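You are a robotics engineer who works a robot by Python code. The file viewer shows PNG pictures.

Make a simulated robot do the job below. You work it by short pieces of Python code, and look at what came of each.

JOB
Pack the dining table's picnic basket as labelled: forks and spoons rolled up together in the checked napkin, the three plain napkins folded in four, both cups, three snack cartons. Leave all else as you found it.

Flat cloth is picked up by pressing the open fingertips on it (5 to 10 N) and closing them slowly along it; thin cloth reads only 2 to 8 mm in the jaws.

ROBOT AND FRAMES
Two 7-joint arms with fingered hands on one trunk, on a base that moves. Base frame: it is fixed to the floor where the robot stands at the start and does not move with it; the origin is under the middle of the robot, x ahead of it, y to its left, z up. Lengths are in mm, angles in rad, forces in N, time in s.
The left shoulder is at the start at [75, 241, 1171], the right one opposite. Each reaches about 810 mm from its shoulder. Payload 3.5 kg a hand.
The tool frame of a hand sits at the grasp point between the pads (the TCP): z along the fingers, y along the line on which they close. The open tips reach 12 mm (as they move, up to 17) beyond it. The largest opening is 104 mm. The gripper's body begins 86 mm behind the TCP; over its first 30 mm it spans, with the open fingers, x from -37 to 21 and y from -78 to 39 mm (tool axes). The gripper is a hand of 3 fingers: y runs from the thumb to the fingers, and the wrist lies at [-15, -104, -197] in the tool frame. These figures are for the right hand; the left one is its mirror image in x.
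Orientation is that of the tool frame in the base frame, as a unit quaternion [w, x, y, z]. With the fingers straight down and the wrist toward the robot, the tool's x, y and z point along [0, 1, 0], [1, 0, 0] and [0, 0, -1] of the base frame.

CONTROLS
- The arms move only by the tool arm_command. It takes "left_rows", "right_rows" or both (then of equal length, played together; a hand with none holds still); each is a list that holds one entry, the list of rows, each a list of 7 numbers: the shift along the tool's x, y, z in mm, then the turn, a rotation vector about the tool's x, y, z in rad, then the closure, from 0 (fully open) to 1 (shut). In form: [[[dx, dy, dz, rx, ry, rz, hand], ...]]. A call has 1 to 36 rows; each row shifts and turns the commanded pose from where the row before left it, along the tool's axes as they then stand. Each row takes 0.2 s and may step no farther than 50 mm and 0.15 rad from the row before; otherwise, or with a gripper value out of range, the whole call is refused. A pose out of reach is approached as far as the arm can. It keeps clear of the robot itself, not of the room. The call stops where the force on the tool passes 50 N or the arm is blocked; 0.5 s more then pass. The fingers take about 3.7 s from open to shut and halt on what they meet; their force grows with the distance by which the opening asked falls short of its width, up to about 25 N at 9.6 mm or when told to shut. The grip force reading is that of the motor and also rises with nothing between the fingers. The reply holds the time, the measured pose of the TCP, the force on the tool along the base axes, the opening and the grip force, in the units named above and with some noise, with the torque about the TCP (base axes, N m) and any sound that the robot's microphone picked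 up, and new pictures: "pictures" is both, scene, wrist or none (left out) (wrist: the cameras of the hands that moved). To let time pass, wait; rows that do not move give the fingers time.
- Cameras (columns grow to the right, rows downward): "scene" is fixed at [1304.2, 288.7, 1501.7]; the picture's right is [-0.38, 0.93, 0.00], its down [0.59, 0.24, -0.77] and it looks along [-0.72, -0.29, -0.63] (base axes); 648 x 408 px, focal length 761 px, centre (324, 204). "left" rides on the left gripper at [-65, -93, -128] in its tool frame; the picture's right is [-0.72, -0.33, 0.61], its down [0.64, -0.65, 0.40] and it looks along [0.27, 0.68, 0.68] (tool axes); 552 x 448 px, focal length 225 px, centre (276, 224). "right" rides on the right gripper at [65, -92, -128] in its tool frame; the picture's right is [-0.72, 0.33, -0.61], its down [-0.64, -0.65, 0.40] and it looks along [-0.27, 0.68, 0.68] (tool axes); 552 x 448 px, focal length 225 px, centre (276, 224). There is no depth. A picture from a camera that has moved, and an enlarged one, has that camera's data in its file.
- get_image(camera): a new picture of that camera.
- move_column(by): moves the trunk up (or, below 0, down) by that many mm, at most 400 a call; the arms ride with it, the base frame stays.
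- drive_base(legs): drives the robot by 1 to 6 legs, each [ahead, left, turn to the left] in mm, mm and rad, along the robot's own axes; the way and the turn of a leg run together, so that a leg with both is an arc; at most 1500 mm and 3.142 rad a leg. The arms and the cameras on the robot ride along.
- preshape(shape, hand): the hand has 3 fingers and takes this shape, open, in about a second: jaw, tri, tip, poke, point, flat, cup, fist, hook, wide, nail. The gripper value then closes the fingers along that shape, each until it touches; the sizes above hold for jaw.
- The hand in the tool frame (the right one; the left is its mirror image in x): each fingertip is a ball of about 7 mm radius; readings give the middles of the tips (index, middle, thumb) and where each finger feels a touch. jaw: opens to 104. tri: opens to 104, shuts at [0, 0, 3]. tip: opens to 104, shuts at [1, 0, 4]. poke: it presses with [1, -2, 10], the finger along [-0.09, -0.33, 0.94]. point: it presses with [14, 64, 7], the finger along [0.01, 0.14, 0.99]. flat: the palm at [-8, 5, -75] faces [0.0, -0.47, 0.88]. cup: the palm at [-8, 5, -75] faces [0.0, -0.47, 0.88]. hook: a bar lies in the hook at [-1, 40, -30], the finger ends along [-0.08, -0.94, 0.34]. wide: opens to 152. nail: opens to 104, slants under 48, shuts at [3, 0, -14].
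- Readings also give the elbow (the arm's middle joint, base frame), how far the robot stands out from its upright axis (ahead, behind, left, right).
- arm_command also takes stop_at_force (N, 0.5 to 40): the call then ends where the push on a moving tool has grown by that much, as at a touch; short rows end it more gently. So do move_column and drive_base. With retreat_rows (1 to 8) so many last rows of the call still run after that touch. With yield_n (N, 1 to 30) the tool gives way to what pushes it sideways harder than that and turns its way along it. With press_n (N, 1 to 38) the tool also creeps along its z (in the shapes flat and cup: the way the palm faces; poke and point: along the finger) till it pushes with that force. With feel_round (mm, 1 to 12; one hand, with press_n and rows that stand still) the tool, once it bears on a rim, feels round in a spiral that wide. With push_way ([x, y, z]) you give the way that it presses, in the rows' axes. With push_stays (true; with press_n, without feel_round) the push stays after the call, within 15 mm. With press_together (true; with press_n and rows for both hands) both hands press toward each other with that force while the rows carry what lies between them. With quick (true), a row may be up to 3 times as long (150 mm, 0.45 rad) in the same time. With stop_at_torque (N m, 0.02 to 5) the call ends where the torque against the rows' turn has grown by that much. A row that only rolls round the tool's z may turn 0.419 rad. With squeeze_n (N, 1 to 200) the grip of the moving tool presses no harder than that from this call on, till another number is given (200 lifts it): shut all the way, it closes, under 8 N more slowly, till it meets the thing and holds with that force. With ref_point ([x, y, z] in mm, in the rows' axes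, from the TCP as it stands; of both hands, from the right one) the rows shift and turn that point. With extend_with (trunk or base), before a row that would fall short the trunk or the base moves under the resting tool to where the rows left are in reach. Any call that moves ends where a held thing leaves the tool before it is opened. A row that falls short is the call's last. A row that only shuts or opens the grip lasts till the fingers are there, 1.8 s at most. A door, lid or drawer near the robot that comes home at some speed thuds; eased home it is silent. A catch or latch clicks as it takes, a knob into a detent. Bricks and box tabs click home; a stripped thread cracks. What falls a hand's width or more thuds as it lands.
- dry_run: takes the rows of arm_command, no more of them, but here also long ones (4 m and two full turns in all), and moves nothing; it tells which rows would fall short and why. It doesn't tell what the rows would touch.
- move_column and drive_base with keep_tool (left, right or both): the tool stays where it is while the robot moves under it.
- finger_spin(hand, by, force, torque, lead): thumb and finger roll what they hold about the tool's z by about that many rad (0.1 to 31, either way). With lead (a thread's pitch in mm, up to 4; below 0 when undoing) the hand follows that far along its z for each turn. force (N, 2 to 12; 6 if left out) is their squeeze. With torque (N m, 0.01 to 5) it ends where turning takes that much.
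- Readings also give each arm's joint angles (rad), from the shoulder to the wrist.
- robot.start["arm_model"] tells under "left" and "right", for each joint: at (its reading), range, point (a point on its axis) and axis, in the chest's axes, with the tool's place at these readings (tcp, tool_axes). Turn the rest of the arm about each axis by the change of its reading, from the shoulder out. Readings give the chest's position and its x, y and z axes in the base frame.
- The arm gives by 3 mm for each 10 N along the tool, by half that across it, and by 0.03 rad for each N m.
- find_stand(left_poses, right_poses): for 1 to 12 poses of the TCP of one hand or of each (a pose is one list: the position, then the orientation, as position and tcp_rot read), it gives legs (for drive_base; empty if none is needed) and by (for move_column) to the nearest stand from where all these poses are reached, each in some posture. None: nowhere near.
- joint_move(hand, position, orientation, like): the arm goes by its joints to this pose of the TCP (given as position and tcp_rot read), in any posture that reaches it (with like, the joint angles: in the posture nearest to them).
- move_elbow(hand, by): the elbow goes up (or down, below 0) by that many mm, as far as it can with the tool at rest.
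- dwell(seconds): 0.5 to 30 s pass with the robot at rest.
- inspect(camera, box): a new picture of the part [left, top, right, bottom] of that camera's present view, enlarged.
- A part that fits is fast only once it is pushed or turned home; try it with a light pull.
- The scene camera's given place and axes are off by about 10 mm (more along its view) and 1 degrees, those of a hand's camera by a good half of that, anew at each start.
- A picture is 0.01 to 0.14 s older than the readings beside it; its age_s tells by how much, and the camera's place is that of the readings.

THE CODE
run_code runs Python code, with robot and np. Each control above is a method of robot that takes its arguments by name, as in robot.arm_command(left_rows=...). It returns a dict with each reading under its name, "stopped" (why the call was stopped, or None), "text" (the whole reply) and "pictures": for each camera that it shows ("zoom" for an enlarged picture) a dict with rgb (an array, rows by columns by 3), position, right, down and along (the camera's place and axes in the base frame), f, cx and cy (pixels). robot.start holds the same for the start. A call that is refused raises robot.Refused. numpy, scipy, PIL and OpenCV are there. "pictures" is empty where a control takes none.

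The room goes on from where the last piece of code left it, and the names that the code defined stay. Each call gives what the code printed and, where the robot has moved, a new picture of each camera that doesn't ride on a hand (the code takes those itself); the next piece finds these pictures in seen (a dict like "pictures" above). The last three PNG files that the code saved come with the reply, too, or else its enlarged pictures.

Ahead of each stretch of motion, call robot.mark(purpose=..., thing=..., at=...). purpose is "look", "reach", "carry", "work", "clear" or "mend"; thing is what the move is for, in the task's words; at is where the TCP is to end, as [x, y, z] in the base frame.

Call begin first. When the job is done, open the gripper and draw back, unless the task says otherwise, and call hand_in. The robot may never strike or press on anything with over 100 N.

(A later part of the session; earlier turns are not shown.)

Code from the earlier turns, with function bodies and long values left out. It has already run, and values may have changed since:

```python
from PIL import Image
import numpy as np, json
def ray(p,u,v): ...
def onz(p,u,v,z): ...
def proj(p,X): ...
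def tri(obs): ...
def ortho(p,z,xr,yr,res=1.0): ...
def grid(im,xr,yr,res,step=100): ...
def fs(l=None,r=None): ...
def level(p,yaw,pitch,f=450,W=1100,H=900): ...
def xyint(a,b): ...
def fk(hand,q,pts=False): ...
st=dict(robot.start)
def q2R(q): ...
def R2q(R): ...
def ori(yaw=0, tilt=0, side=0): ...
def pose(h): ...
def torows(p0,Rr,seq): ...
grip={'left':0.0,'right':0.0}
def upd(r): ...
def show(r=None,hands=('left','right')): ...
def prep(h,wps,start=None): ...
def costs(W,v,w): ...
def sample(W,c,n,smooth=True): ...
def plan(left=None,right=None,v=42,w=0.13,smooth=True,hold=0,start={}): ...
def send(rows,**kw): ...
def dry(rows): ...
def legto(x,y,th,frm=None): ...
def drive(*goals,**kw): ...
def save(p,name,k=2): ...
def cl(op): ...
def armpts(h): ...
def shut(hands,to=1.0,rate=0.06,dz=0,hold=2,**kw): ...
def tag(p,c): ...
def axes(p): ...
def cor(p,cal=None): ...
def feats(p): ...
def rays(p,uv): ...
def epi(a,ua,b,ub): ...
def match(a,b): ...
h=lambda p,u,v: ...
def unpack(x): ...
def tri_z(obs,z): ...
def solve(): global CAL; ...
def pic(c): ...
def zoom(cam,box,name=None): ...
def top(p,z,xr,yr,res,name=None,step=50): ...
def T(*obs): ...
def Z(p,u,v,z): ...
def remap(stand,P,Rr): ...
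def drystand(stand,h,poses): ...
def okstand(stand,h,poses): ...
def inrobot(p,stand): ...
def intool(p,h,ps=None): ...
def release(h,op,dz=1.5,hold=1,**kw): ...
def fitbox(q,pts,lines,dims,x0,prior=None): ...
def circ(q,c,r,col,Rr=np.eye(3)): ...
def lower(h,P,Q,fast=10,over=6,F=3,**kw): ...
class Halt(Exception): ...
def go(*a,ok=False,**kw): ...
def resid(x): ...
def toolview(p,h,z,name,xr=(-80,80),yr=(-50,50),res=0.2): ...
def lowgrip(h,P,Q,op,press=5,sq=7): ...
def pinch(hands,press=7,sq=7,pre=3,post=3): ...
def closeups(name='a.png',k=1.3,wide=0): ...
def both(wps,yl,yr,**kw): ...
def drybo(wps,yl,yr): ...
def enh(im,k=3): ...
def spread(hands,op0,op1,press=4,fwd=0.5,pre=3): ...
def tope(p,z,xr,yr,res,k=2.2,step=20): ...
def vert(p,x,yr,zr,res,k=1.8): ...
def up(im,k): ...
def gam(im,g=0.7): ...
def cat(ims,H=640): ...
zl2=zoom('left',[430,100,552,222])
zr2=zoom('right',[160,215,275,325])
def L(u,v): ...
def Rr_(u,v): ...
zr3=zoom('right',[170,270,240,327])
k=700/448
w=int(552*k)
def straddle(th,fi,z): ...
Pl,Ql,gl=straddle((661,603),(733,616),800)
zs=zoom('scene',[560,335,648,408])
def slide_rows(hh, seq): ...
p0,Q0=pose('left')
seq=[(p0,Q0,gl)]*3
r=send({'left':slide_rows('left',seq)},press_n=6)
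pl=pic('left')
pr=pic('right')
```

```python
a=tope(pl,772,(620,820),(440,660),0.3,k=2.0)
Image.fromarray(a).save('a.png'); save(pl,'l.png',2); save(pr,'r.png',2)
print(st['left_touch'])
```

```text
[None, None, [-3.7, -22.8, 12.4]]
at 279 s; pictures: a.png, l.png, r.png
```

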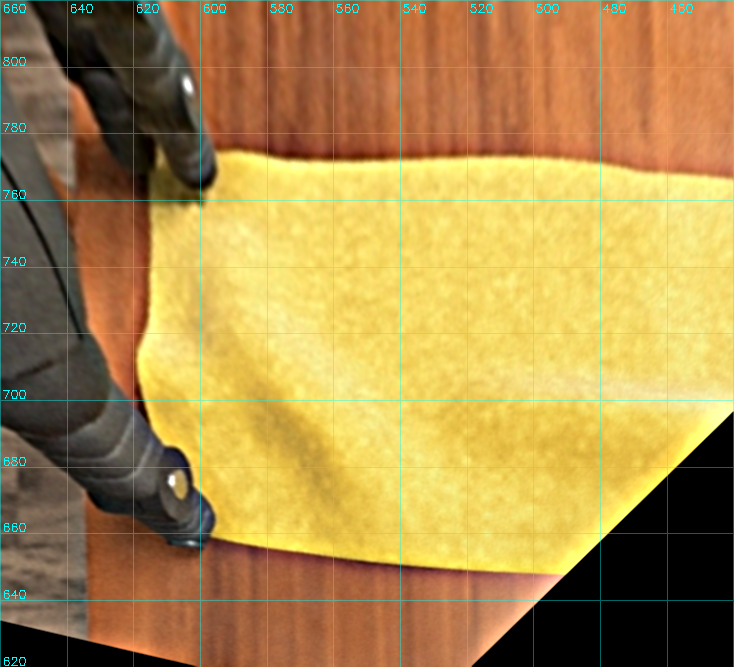

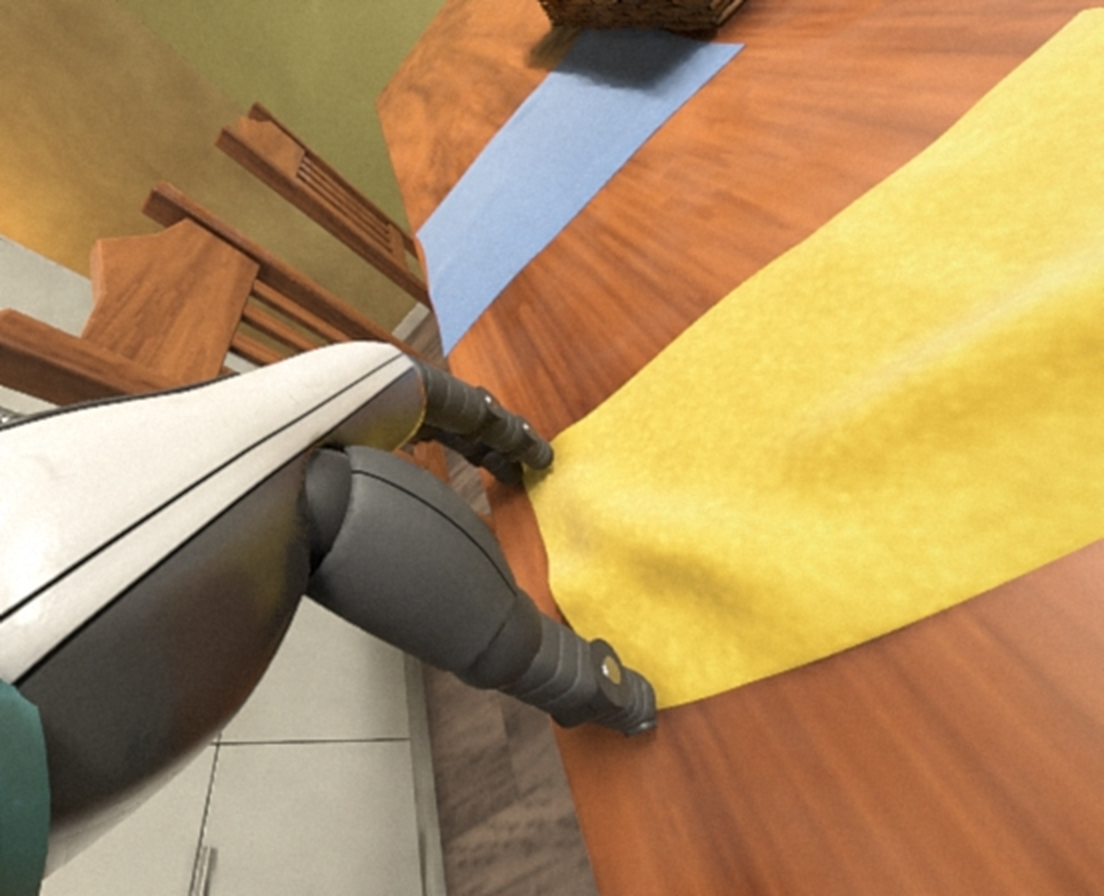

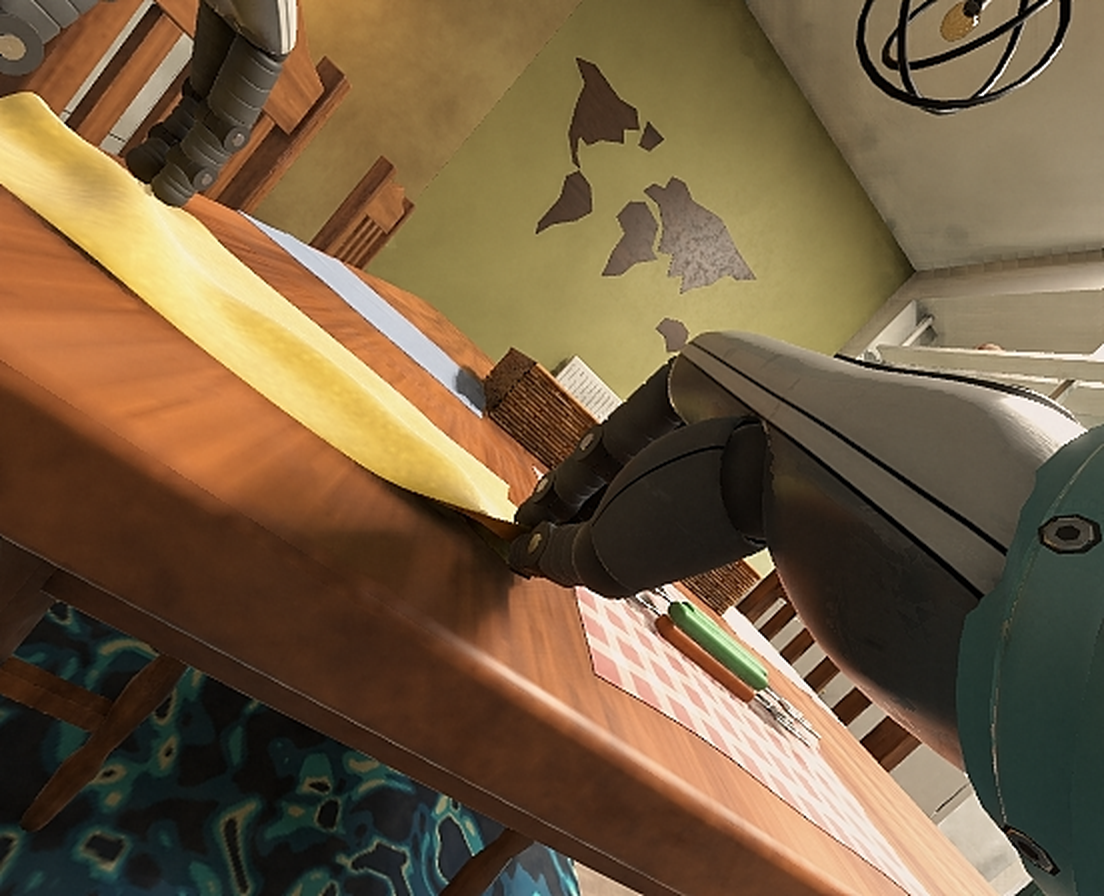

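```python
def tcp_for(local,P,Q): return np.array(P,float)-Q@np.array(local,float)
for yaw in (-75,-60,-45):
    Q=ori(yaw,22);Pt=tcp_for([0,-8,3],[728,364,800],Q)
    print(yaw,Pt.round(1),dry(plan(left=[([716,603,830],ori(0,0),cl(85)),([730,500,850],ori(yaw*0.6,12),cl(40)),(Pt+[0,0,20],Q,1.0),(Pt-[0,0,22],Q,1.0),(Pt+[40,8,-22],Q,1.0)])))
```

```text
-75 [729.6 357.9 805.8] every row is in reach
-60 [731.1 358.5 805.8] every row is in reach
-45 [732.5 359.5 805.8] every row is in reach
at 279 s; pictures: scene
```

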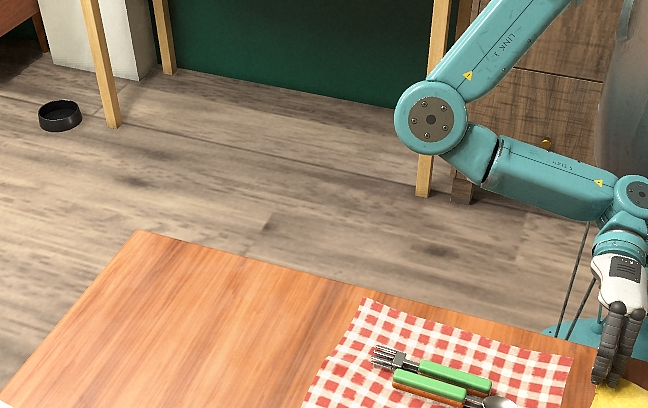

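```python
robot.mark(purpose='mend',thing='yellow napkin',at=[730,355,788])
Q=ori(-70,22);thl=[0,-15,2.3];Pt=tcp_for(thl,[728,364,800],Q)
r=go(left=[([716,604,812],ori(0,0),grip['left']),([725,540,850],ori(-25,8),cl(55)),([730,420,850],ori(-60,18),cl(20)),(Pt+[0,0,4],Q,cl(13))],v=30,hold=1)
pl=pic('left'); pr=pic('right')
a=tope(pl,772,(620,820),(300,520),0.3,k=2.0)
Image.fromarray(a).save('a.png'); save(pl,'l.png',2)
p,Rr=pose('left');print([(p+Rr@np.array(t)).round(1) for t in st['left_fingertips']])
```

```text
* left joints allow a turn about the tool's z of : [1.222, -1.92]
L p [731.8, 352.4, 808.9] z [ 0.12 -0.35 -0.93] y [ 0.32 -0.87  0.37] F [0.1, -2.9, 0.8] op 10.5 gf 0.0 elb [599.0, 750.0, 1081.0] q [1.45, 0.14, -1.95, 1.35, 0.65, -0.11, 0.77]
base [237.3, 493.0, 0.007] chest [292.2, 493.9, 1176.7] [ 0.988  0.003 -0.152] t 282.9
[array([730.5, 338.3, 809.2]), array([746.9, 342.8, 810.3]), array([728.5, 362. , 801.5])]
at 283 s; pictures: scene, a.png, l.png
```

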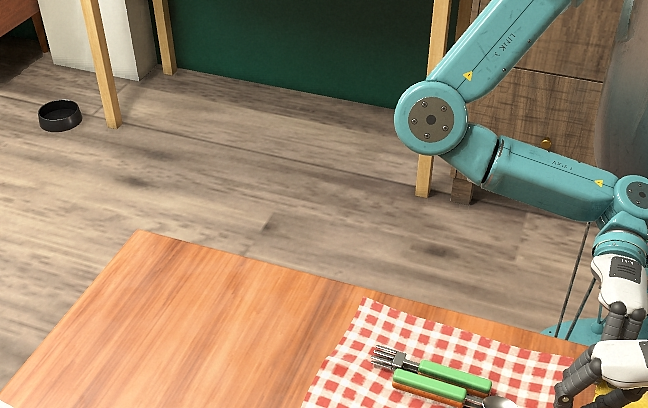

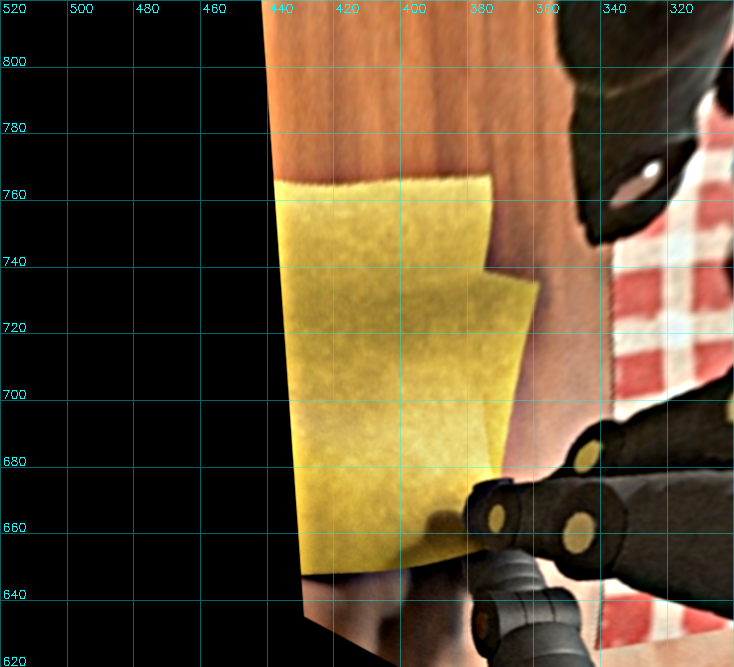

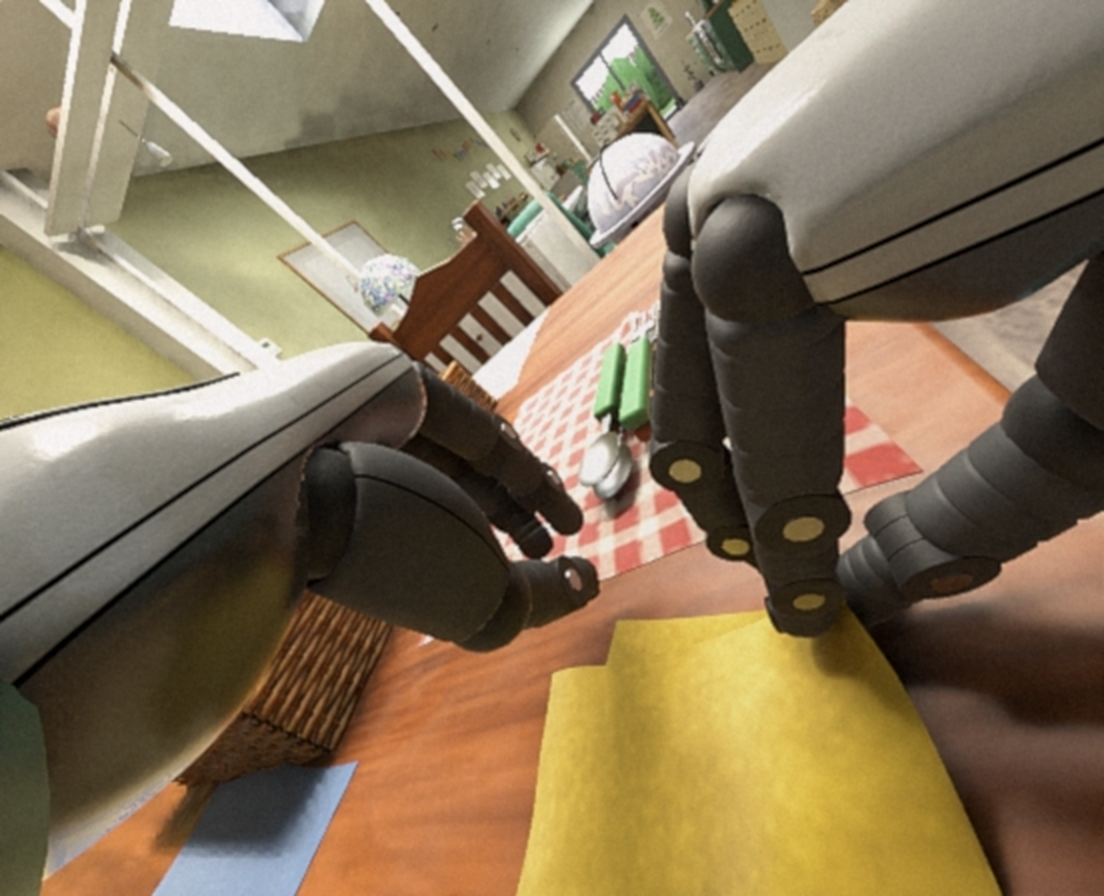

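```python
p,Rr=pose('left');pR,RR=pose('right')
r=go(left=[([732,352.5,792],Rr)],right=[(pR+[0,0,8],RR)],v=10)
p,Rr=pose('left')
seq=[(p,Rr,grip['left'])]*3+[(p+np.array([35,7,0])*t,Rr,grip['left']) for t in np.linspace(0,1,8)[1:]]
seq.append(seq[-1])
r=send({'left':torows(p,Rr,seq)},press_n=4,push_way=[float(x) for x in Rr.T@np.array([0,0,-1.])]);show(r,['left']);print(r['stopped'])
pl=pic('left'); pr=pic('right')
a=tope(pl,772,(620,820),(300,520),0.3,k=2.0)
Image.fromarray(a).save('a.png'); save(pl,'l.png',2); save(pr,'r.png',2)
```

```text
* left joints allow a turn about the tool's z of : [1.047, -1.745]
 * right joints allow a turn about the tool's z of : [1.745, -5.411]
L p [732.1, 352.8, 792.0] z [ 0.12 -0.35 -0.93] y [ 0.32 -0.87  0.37] F [0.1, -2.5, 1.3] op 12.2 gf 0.1 elb [595.0, 746.0, 1069.0] q [1.41, 0.12, -1.96, 1.3, 0.63, -0.08, 0.76]
R p [655.9, 379.6, 799.3] z [ 0.64 -0.   -0.77] y [ 0.77 -0.    0.64] F [0.1, 0.7, -3.2] op 0.0 gf 11.3 elb [468.0, 98.0, 965.0] q [0.82, 0.63, -1.83, 2.1, -0.8, -1.65, 1.8]
base [237.3, 493.0, 0.007] chest [292.2, 493.9, 1176.7] [ 0.988  0.003 -0.152] t 283.9
 * left joints allow a turn about the tool's z of : [0.698, -1.745]
L p [766.5, 359.8, 787.3] z [ 0.12 -0.35 -0.93] y [ 0.32 -0.87  0.38] F [-0.6, -2.6, 4.1] op 13.3 gf 0.0 elb [602.0, 722.0, 1089.0] q [1.49, 0.04, -2.13, 1.12, 0.71, 0.1, 0.84]
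base [237.3, 493.0, 0.007] chest [291.9, 494.0, 1176.8] [ 0.988  0.003 -0.152] t 286.6
None
at 287 s; pictures: scene, a.png, l.png, r.png
```

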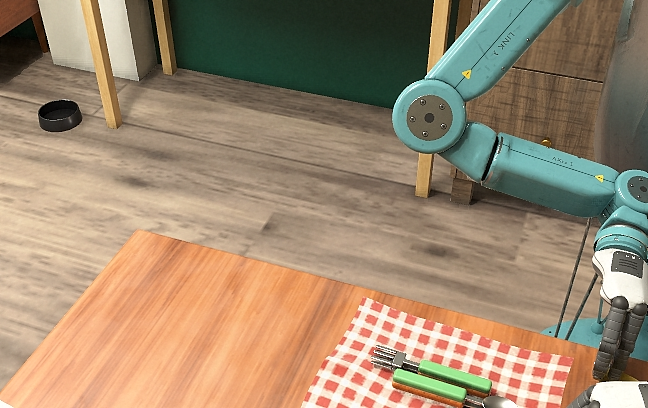

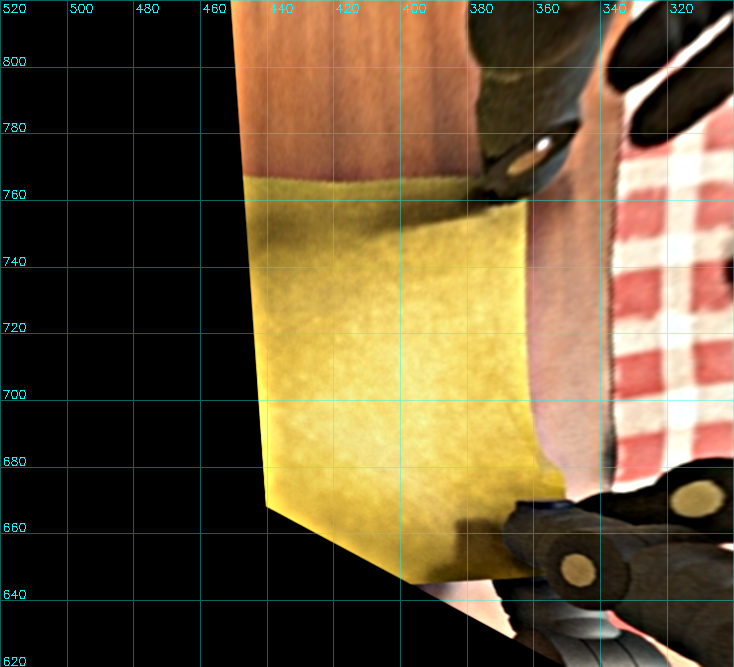

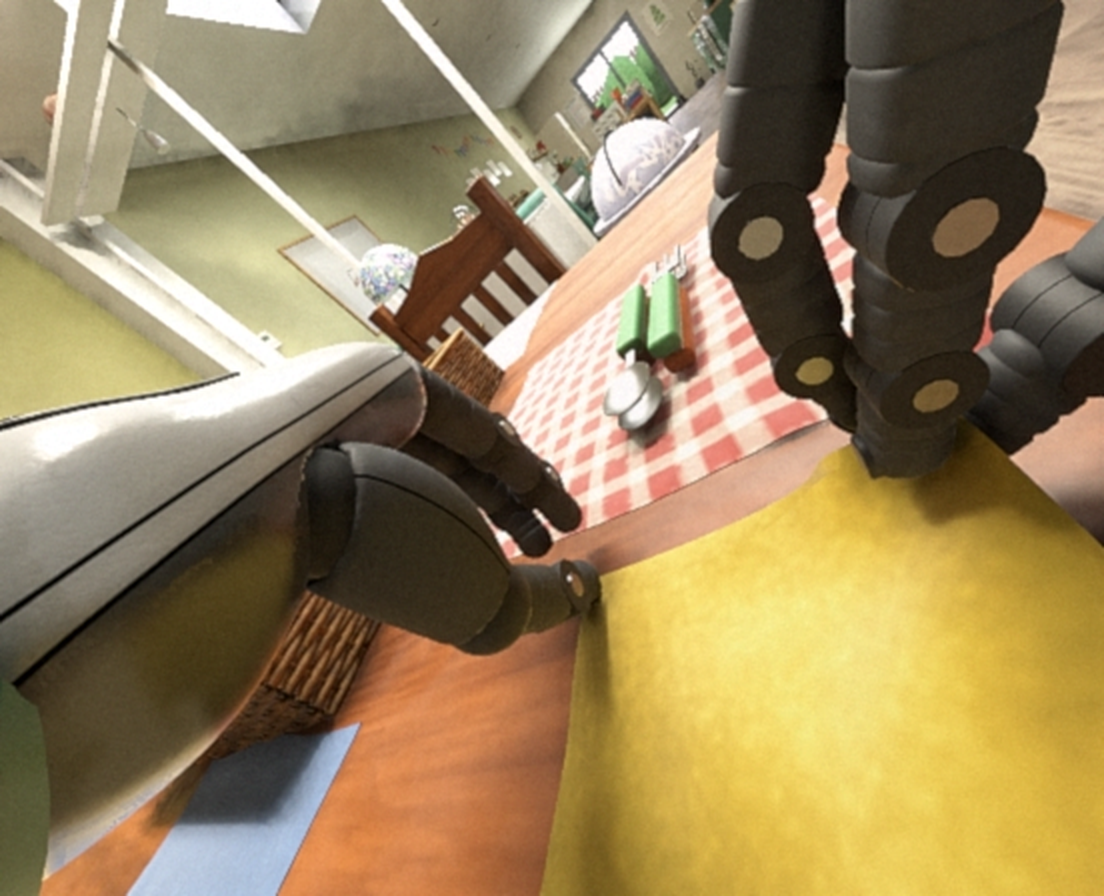

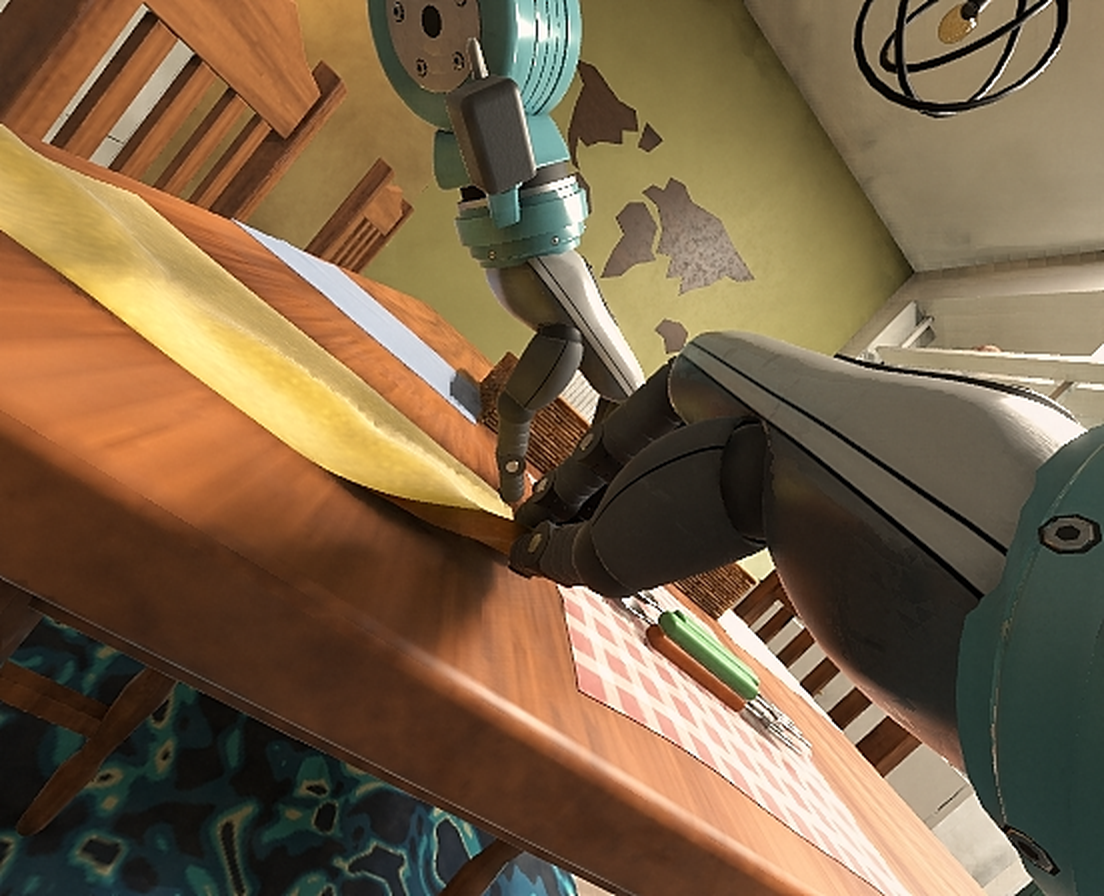

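```python
robot.mark(purpose='clear',thing='yellow napkin',at=[640,380,820])
pR,RR=pose('right')
r=go(right=[([649,378,792.5],RR)],v=8)
r=release('right',18,dz=2.5,hold=0)
robot.mark(purpose='reach',thing='yellow napkin',at=[712,490,783])
p,Rr=pose('left')
r=go(left=[(p+[0,0,30],Rr),([760,470,890],ori(-50,10),cl(25)),([730,650,950],ori(-15,0),cl(29)),([720,720,960],ori(0,-5),cl(29))],
     right=[([628,378,812],ori(0,38),cl(20)),([630,370,850],ori(10,25),cl(24)),([670,400,880],ori(50,5),cl(28)),([712,480,870],ori(90,0),cl(28))],v=34,hold=1)
pl=pic('left'); pr=pic('right')
a=tope(pl,772,(620,820),(330,660),0.5,k=2.0);b=tope(pr,772,(620,820),(330,660),0.5,k=2.0)
Image.fromarray(np.vstack([a,b])).save('a.png'); save(pl,'l.png',2); save(pr,'r.png',2)
```

```text
* right joints allow a turn about the tool's z of : [1.92, -5.411]
R p [649.1, 377.8, 792.6] z [ 0.64 -0.   -0.77] y [ 0.77 -0.    0.64] F [1.2, 0.6, -2.2] op 0.0 gf 11.9 elb [464.0, 98.0, 962.0] q [0.8, 0.63, -1.84, 2.09, -0.83, -1.65, 1.81]
base [237.3, 493.0, 0.007] chest [291.9, 493.8, 1176.7] [ 0.988  0.003 -0.152] t 287.2
 * left_touch : [None, None, [-3.9, -16.6, 12.9]]
 * right joints allow a turn about the tool's z of : [1.92, -5.411]
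R p [649.0, 377.9, 794.8] z [ 0.64 -0.   -0.77] y [ 0.77 -0.    0.64] F [0.7, 0.6, -2.8] op 11.6 gf 0.0 elb [464.0, 97.0, 963.0] q [0.8, 0.64, -1.83, 2.1, -0.82, -1.65, 1.8]
base [237.3, 493.0, 0.007] chest [291.9, 493.9, 1176.7] [ 0.988  0.003 -0.152] t 287.9
 * left joints allow a turn about the tool's z of : [3.665, -2.094]
 * right joints allow a turn about the tool's z of : [0.175, -2.443]
L p [718.9, 720.2, 958.5] z [-0.09  0.   -1.  ] y [ 1.    0.   -0.09] F [0.4, -0.7, -0.8] op 27.5 gf 0.0 elb [494.0, 971.0, 1222.0] q [2.06, 0.98, -1.99, 2.18, 1.1, -1.16, 1.32]
R p [711.6, 481.1, 870.9] z [ 0. -0. -1.] y [-0.  1. -0.] F [0.3, -0.4, -0.6] op 28.2 gf 0.0 elb [597.0, 145.0, 1155.0] q [1.7, 0.46, -1.87, 1.61, 1.91, -0.69, -0.63]
base [237.3, 493.0, 0.007] chest [292.9, 494.0, 1173.2] [ 0.988  0.003 -0.155] t 292.1
at 292 s; pictures: scene, a.png, l.png, r.png
```

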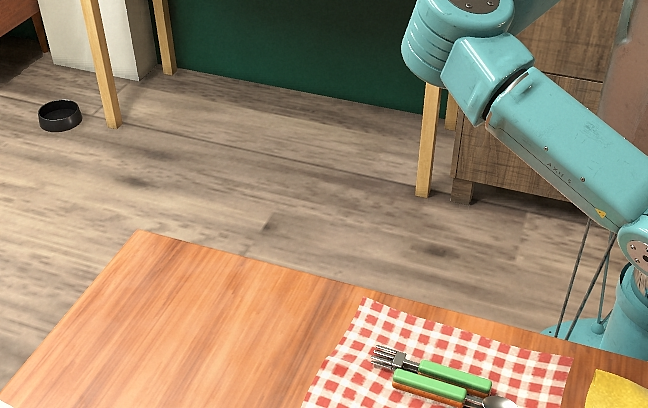

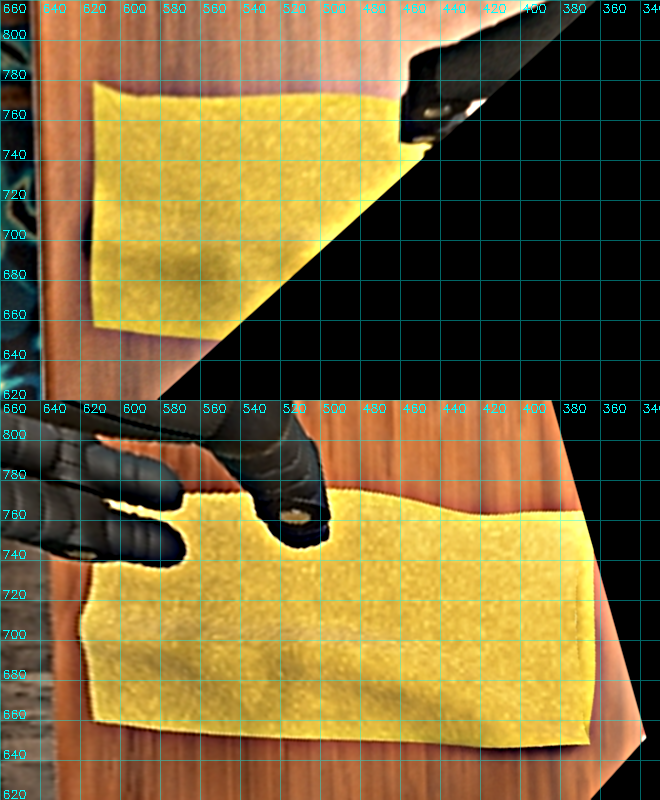

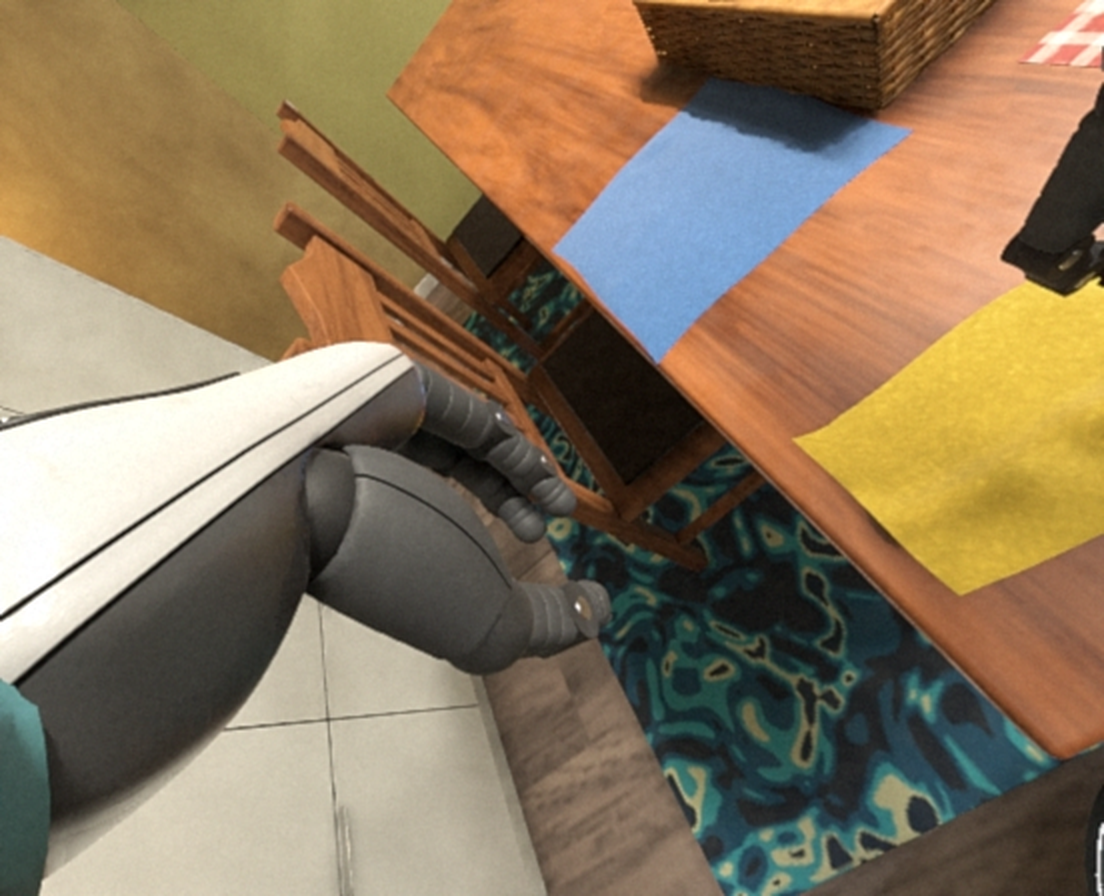

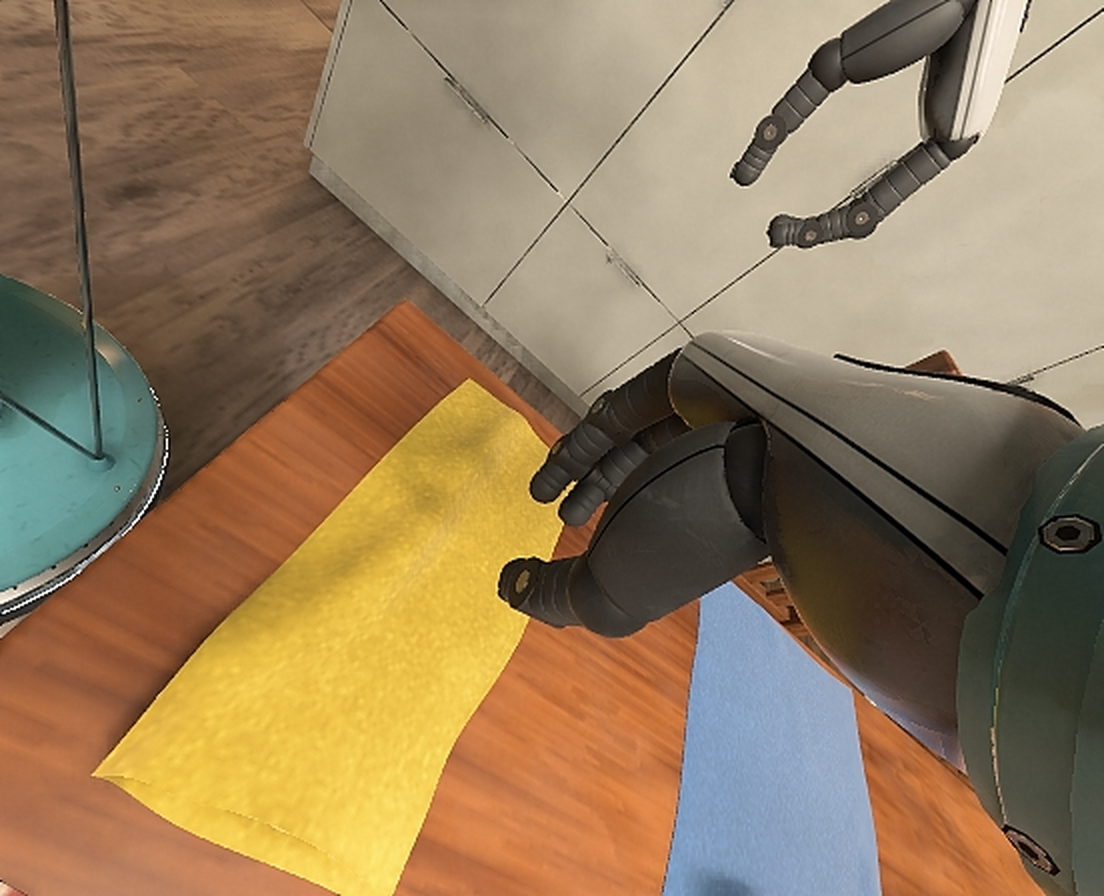

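```python
r=go(right=[([710,492,830],ori(90,0)),([710,492,789],ori(90,0))],v=16)
robot.mark(purpose='work',thing='yellow napkin',at=[710,490,950])
r=pinch(['right'],press=7,sq=7)
pl=pic('left'); pr=pic('right')
a=tope(pl,772,(620,820),(330,660),0.5,k=2.0);b=tope(pr,772,(620,820),(330,660),0.5,k=2.0)
Image.fromarray(np.vstack([a,b])).save('a.png'); save(pl,'l.png',2); save(pr,'r.png',2)
```

```text
* right joints allow a turn about the tool's z of : [0.175, -1.222]
R p [710.1, 492.2, 788.4] z [-0.    0.01 -1.  ] y [-0.    1.    0.01] F [0.6, -0.8, 0.2] op 28.2 gf 0.1 elb [595.0, 169.0, 1102.0] q [1.5, 0.38, -1.89, 1.44, 1.87, -0.6, -0.74]
base [237.3, 493.0, 0.007] chest [292.2, 493.9, 1177.0] [ 0.988  0.003 -0.152] t 293.9
 * left_mean force : [0.62, -0.17, 0.03]
 * right_mean force : [0.23, -1.32, 5.4]
 * right joints allow a turn about the tool's z of : [0.175, -1.222]
R p [710.4, 492.2, 782.6] z [ 0.    0.01 -1.  ] y [-0.    1.    0.01] F [0.4, -2.0, 7.3] op 0.0 gf 6.8 elb [594.0, 170.0, 1098.0] q [1.49, 0.37, -1.89, 1.43, 1.86, -0.6, -0.75]
base [237.3, 493.0, 0.007] chest [291.5, 493.7, 1177.1] [ 0.988  0.003 -0.151] t 296.7
right tips [[6.0, 2.8, 4.3], [-11.1, 3.8, 3.1], [-0.7, -11.4, 3.0]]
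at 297 s; pictures: scene, a.png, l.png, r.png
```

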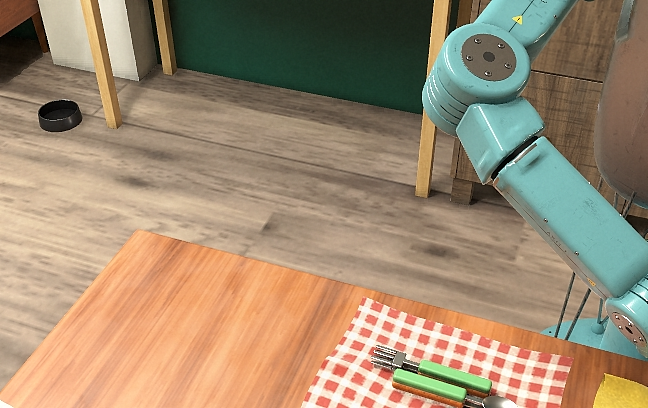

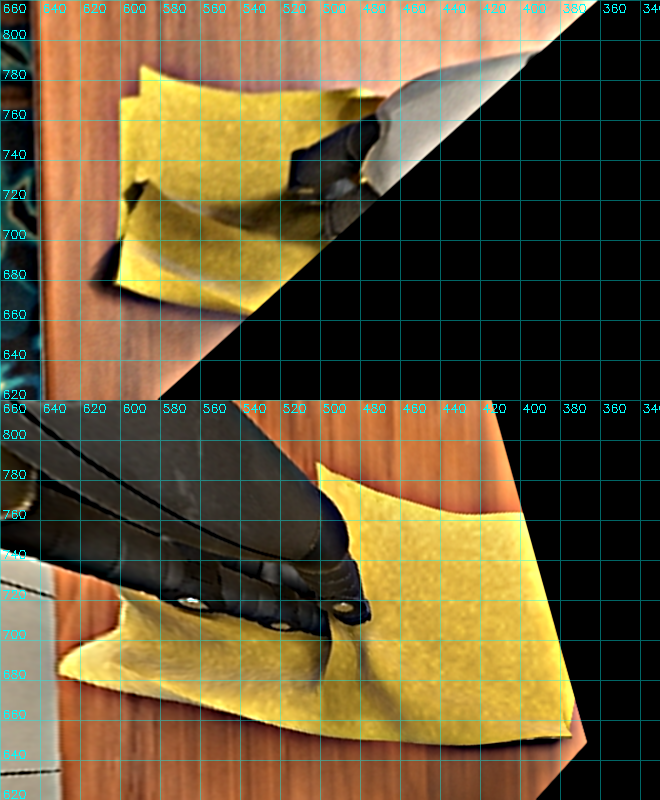

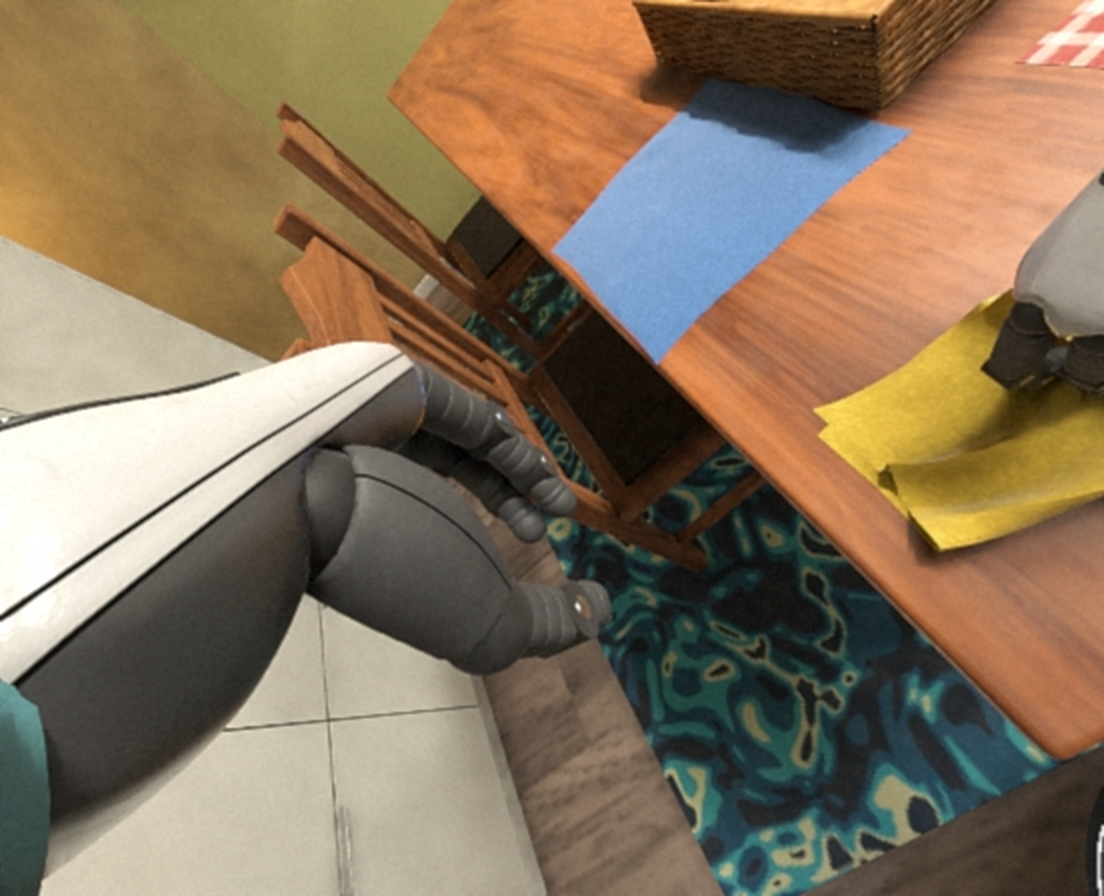

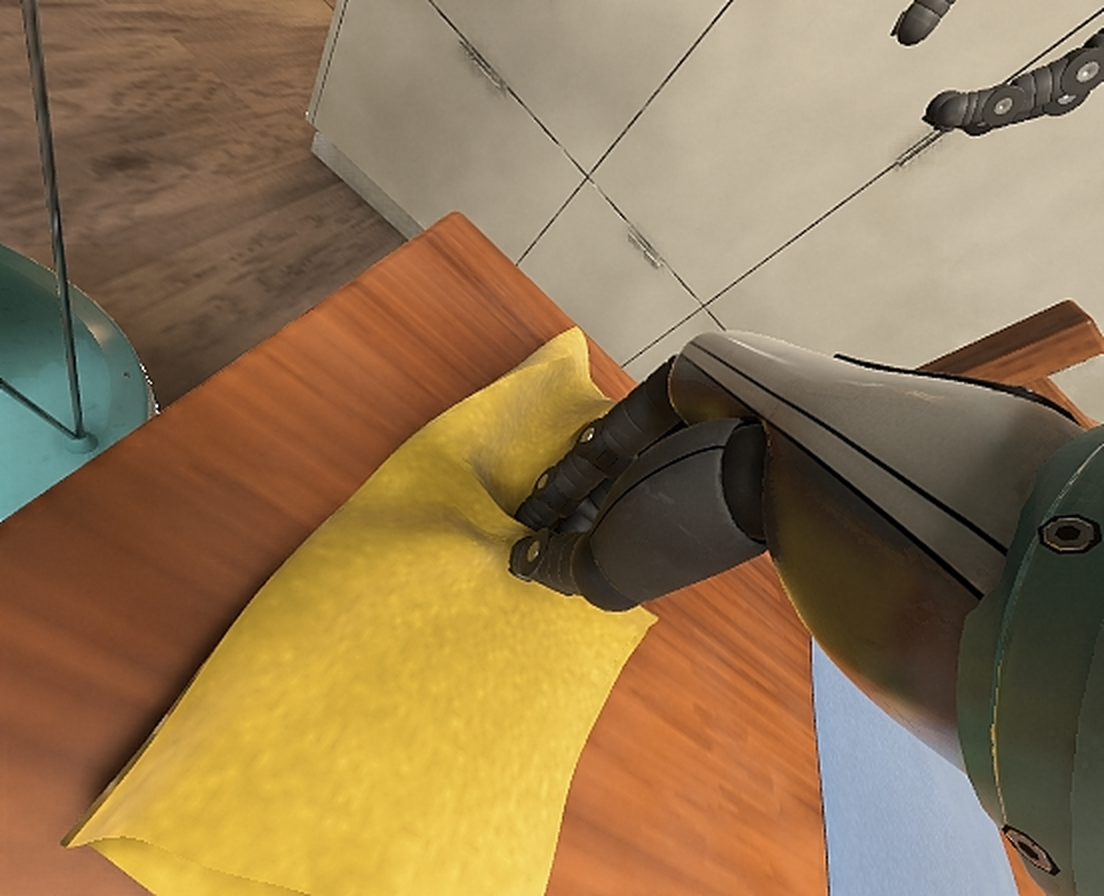

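```python
r=go(right=[([710,490,860],ori(90,0))],v=14,squeeze_n=12)
pl=pic('left'); pr=pic('right')
save(pl,'l.png',2); save(pr,'r.png',2); zs=zoom('scene',[520,300,648,408]);save(zs,'s.png',1.3)
```

```text
* right joints allow a turn about the tool's z of : [0.175, -2.269]
R p [709.8, 489.7, 856.4] z [-0.01  0.   -1.  ] y [-0.  1.  0.] F [0.6, 0.3, -1.0] op 0.0 gf 12.5 elb [597.0, 154.0, 1143.0] q [1.65, 0.43, -1.86, 1.57, 1.89, -0.68, -0.64]
base [237.3, 493.0, 0.007] chest [292.2, 493.9, 1176.7] [ 0.988  0.003 -0.152] t 298.6
at 299 s; pictures: scene, l.png, r.png, s.png
```

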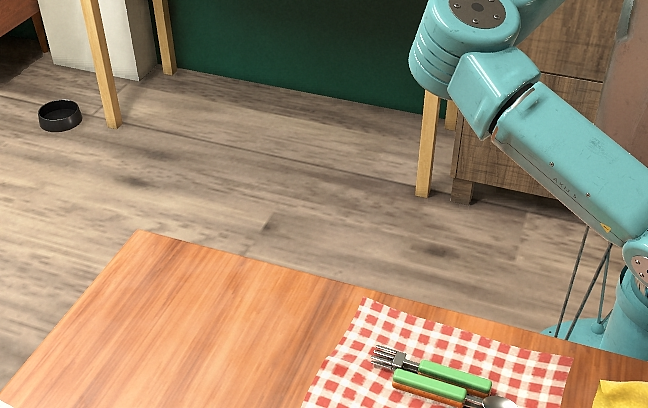

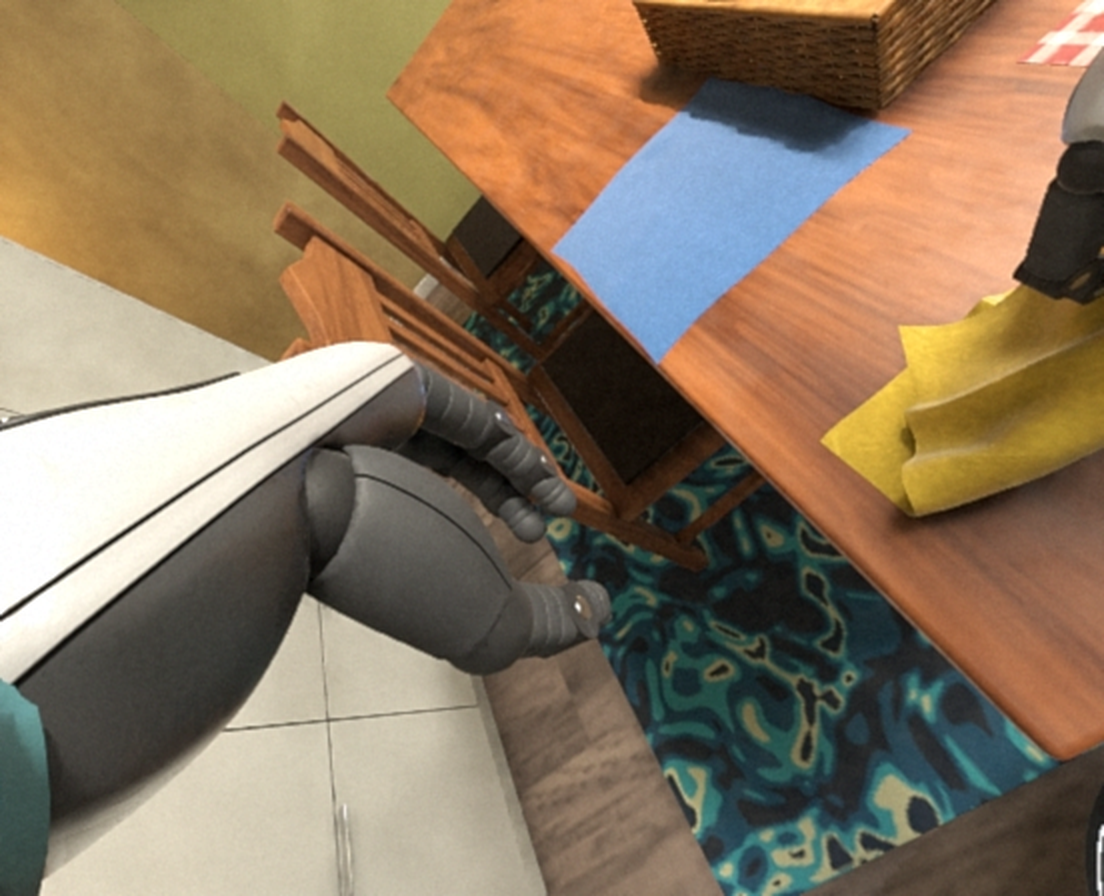

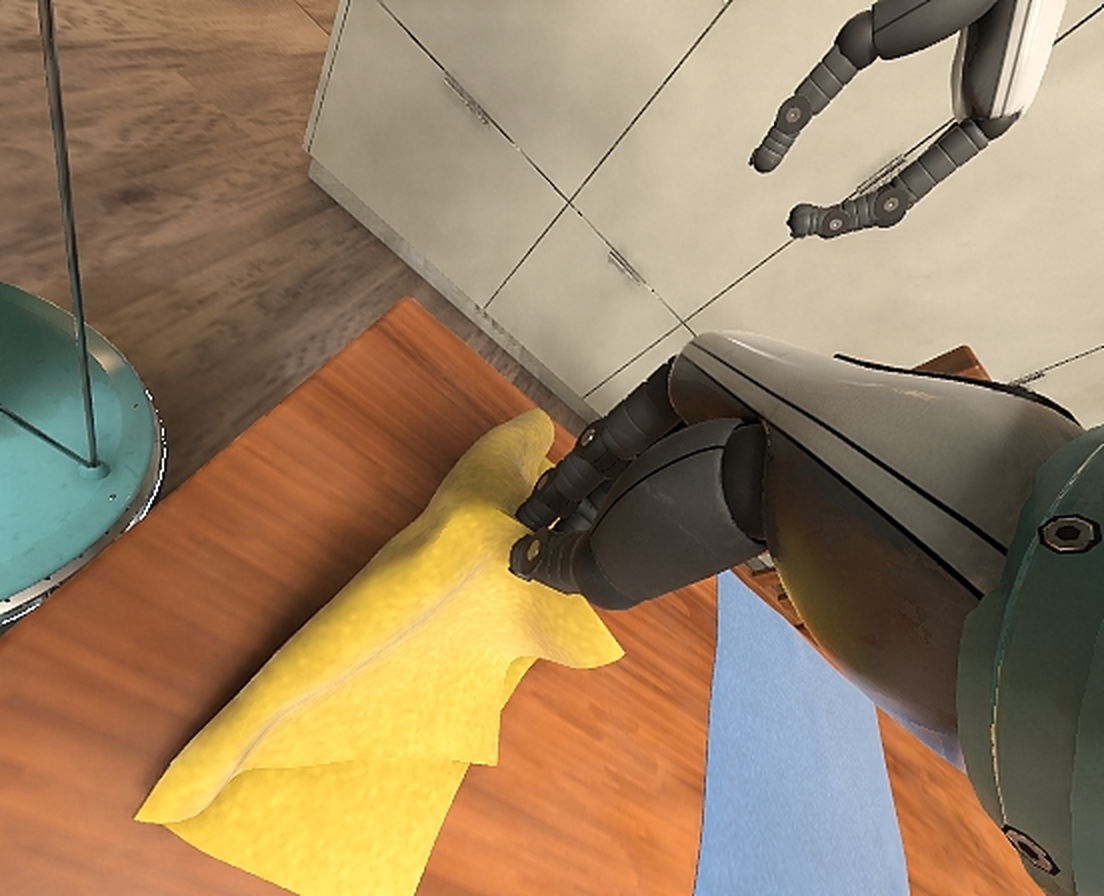

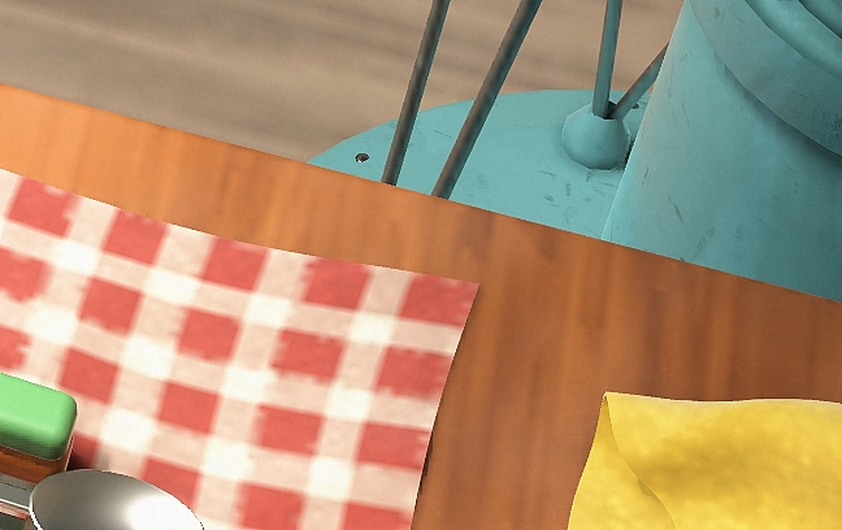

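```python
robot.mark(purpose='mend',thing='yellow napkin',at=[710,492,783])
r=go(right=[([710,492,787],ori(90,0))],v=10)
pl=pic('left'); pr=pic('right')
save(pl,'l.png',2); save(pr,'r.png',2)
a=tope(pl,772,(620,820),(330,660),0.5,k=2.0);b=tope(pr,772,(620,820),(330,660),0.5,k=2.0)
Image.fromarray(np.vstack([a,b])).save('a.png')
```

```text
* right joints allow a turn about the tool's z of : [0.175, -1.222]
R p [710.4, 492.1, 786.5] z [ 0. -0. -1.] y [ 0.01  1.   -0.  ] F [0.6, 0.3, 0.1] op 0.0 gf 11.6 elb [595.0, 170.0, 1103.0] q [1.5, 0.37, -1.9, 1.44, 1.85, -0.59, -0.72]
base [237.3, 493.0, 0.007] chest [291.7, 493.9, 1177.9] [ 0.988  0.003 -0.151] t 300.9
at 301 s; pictures: scene, l.png, r.png, a.png
```

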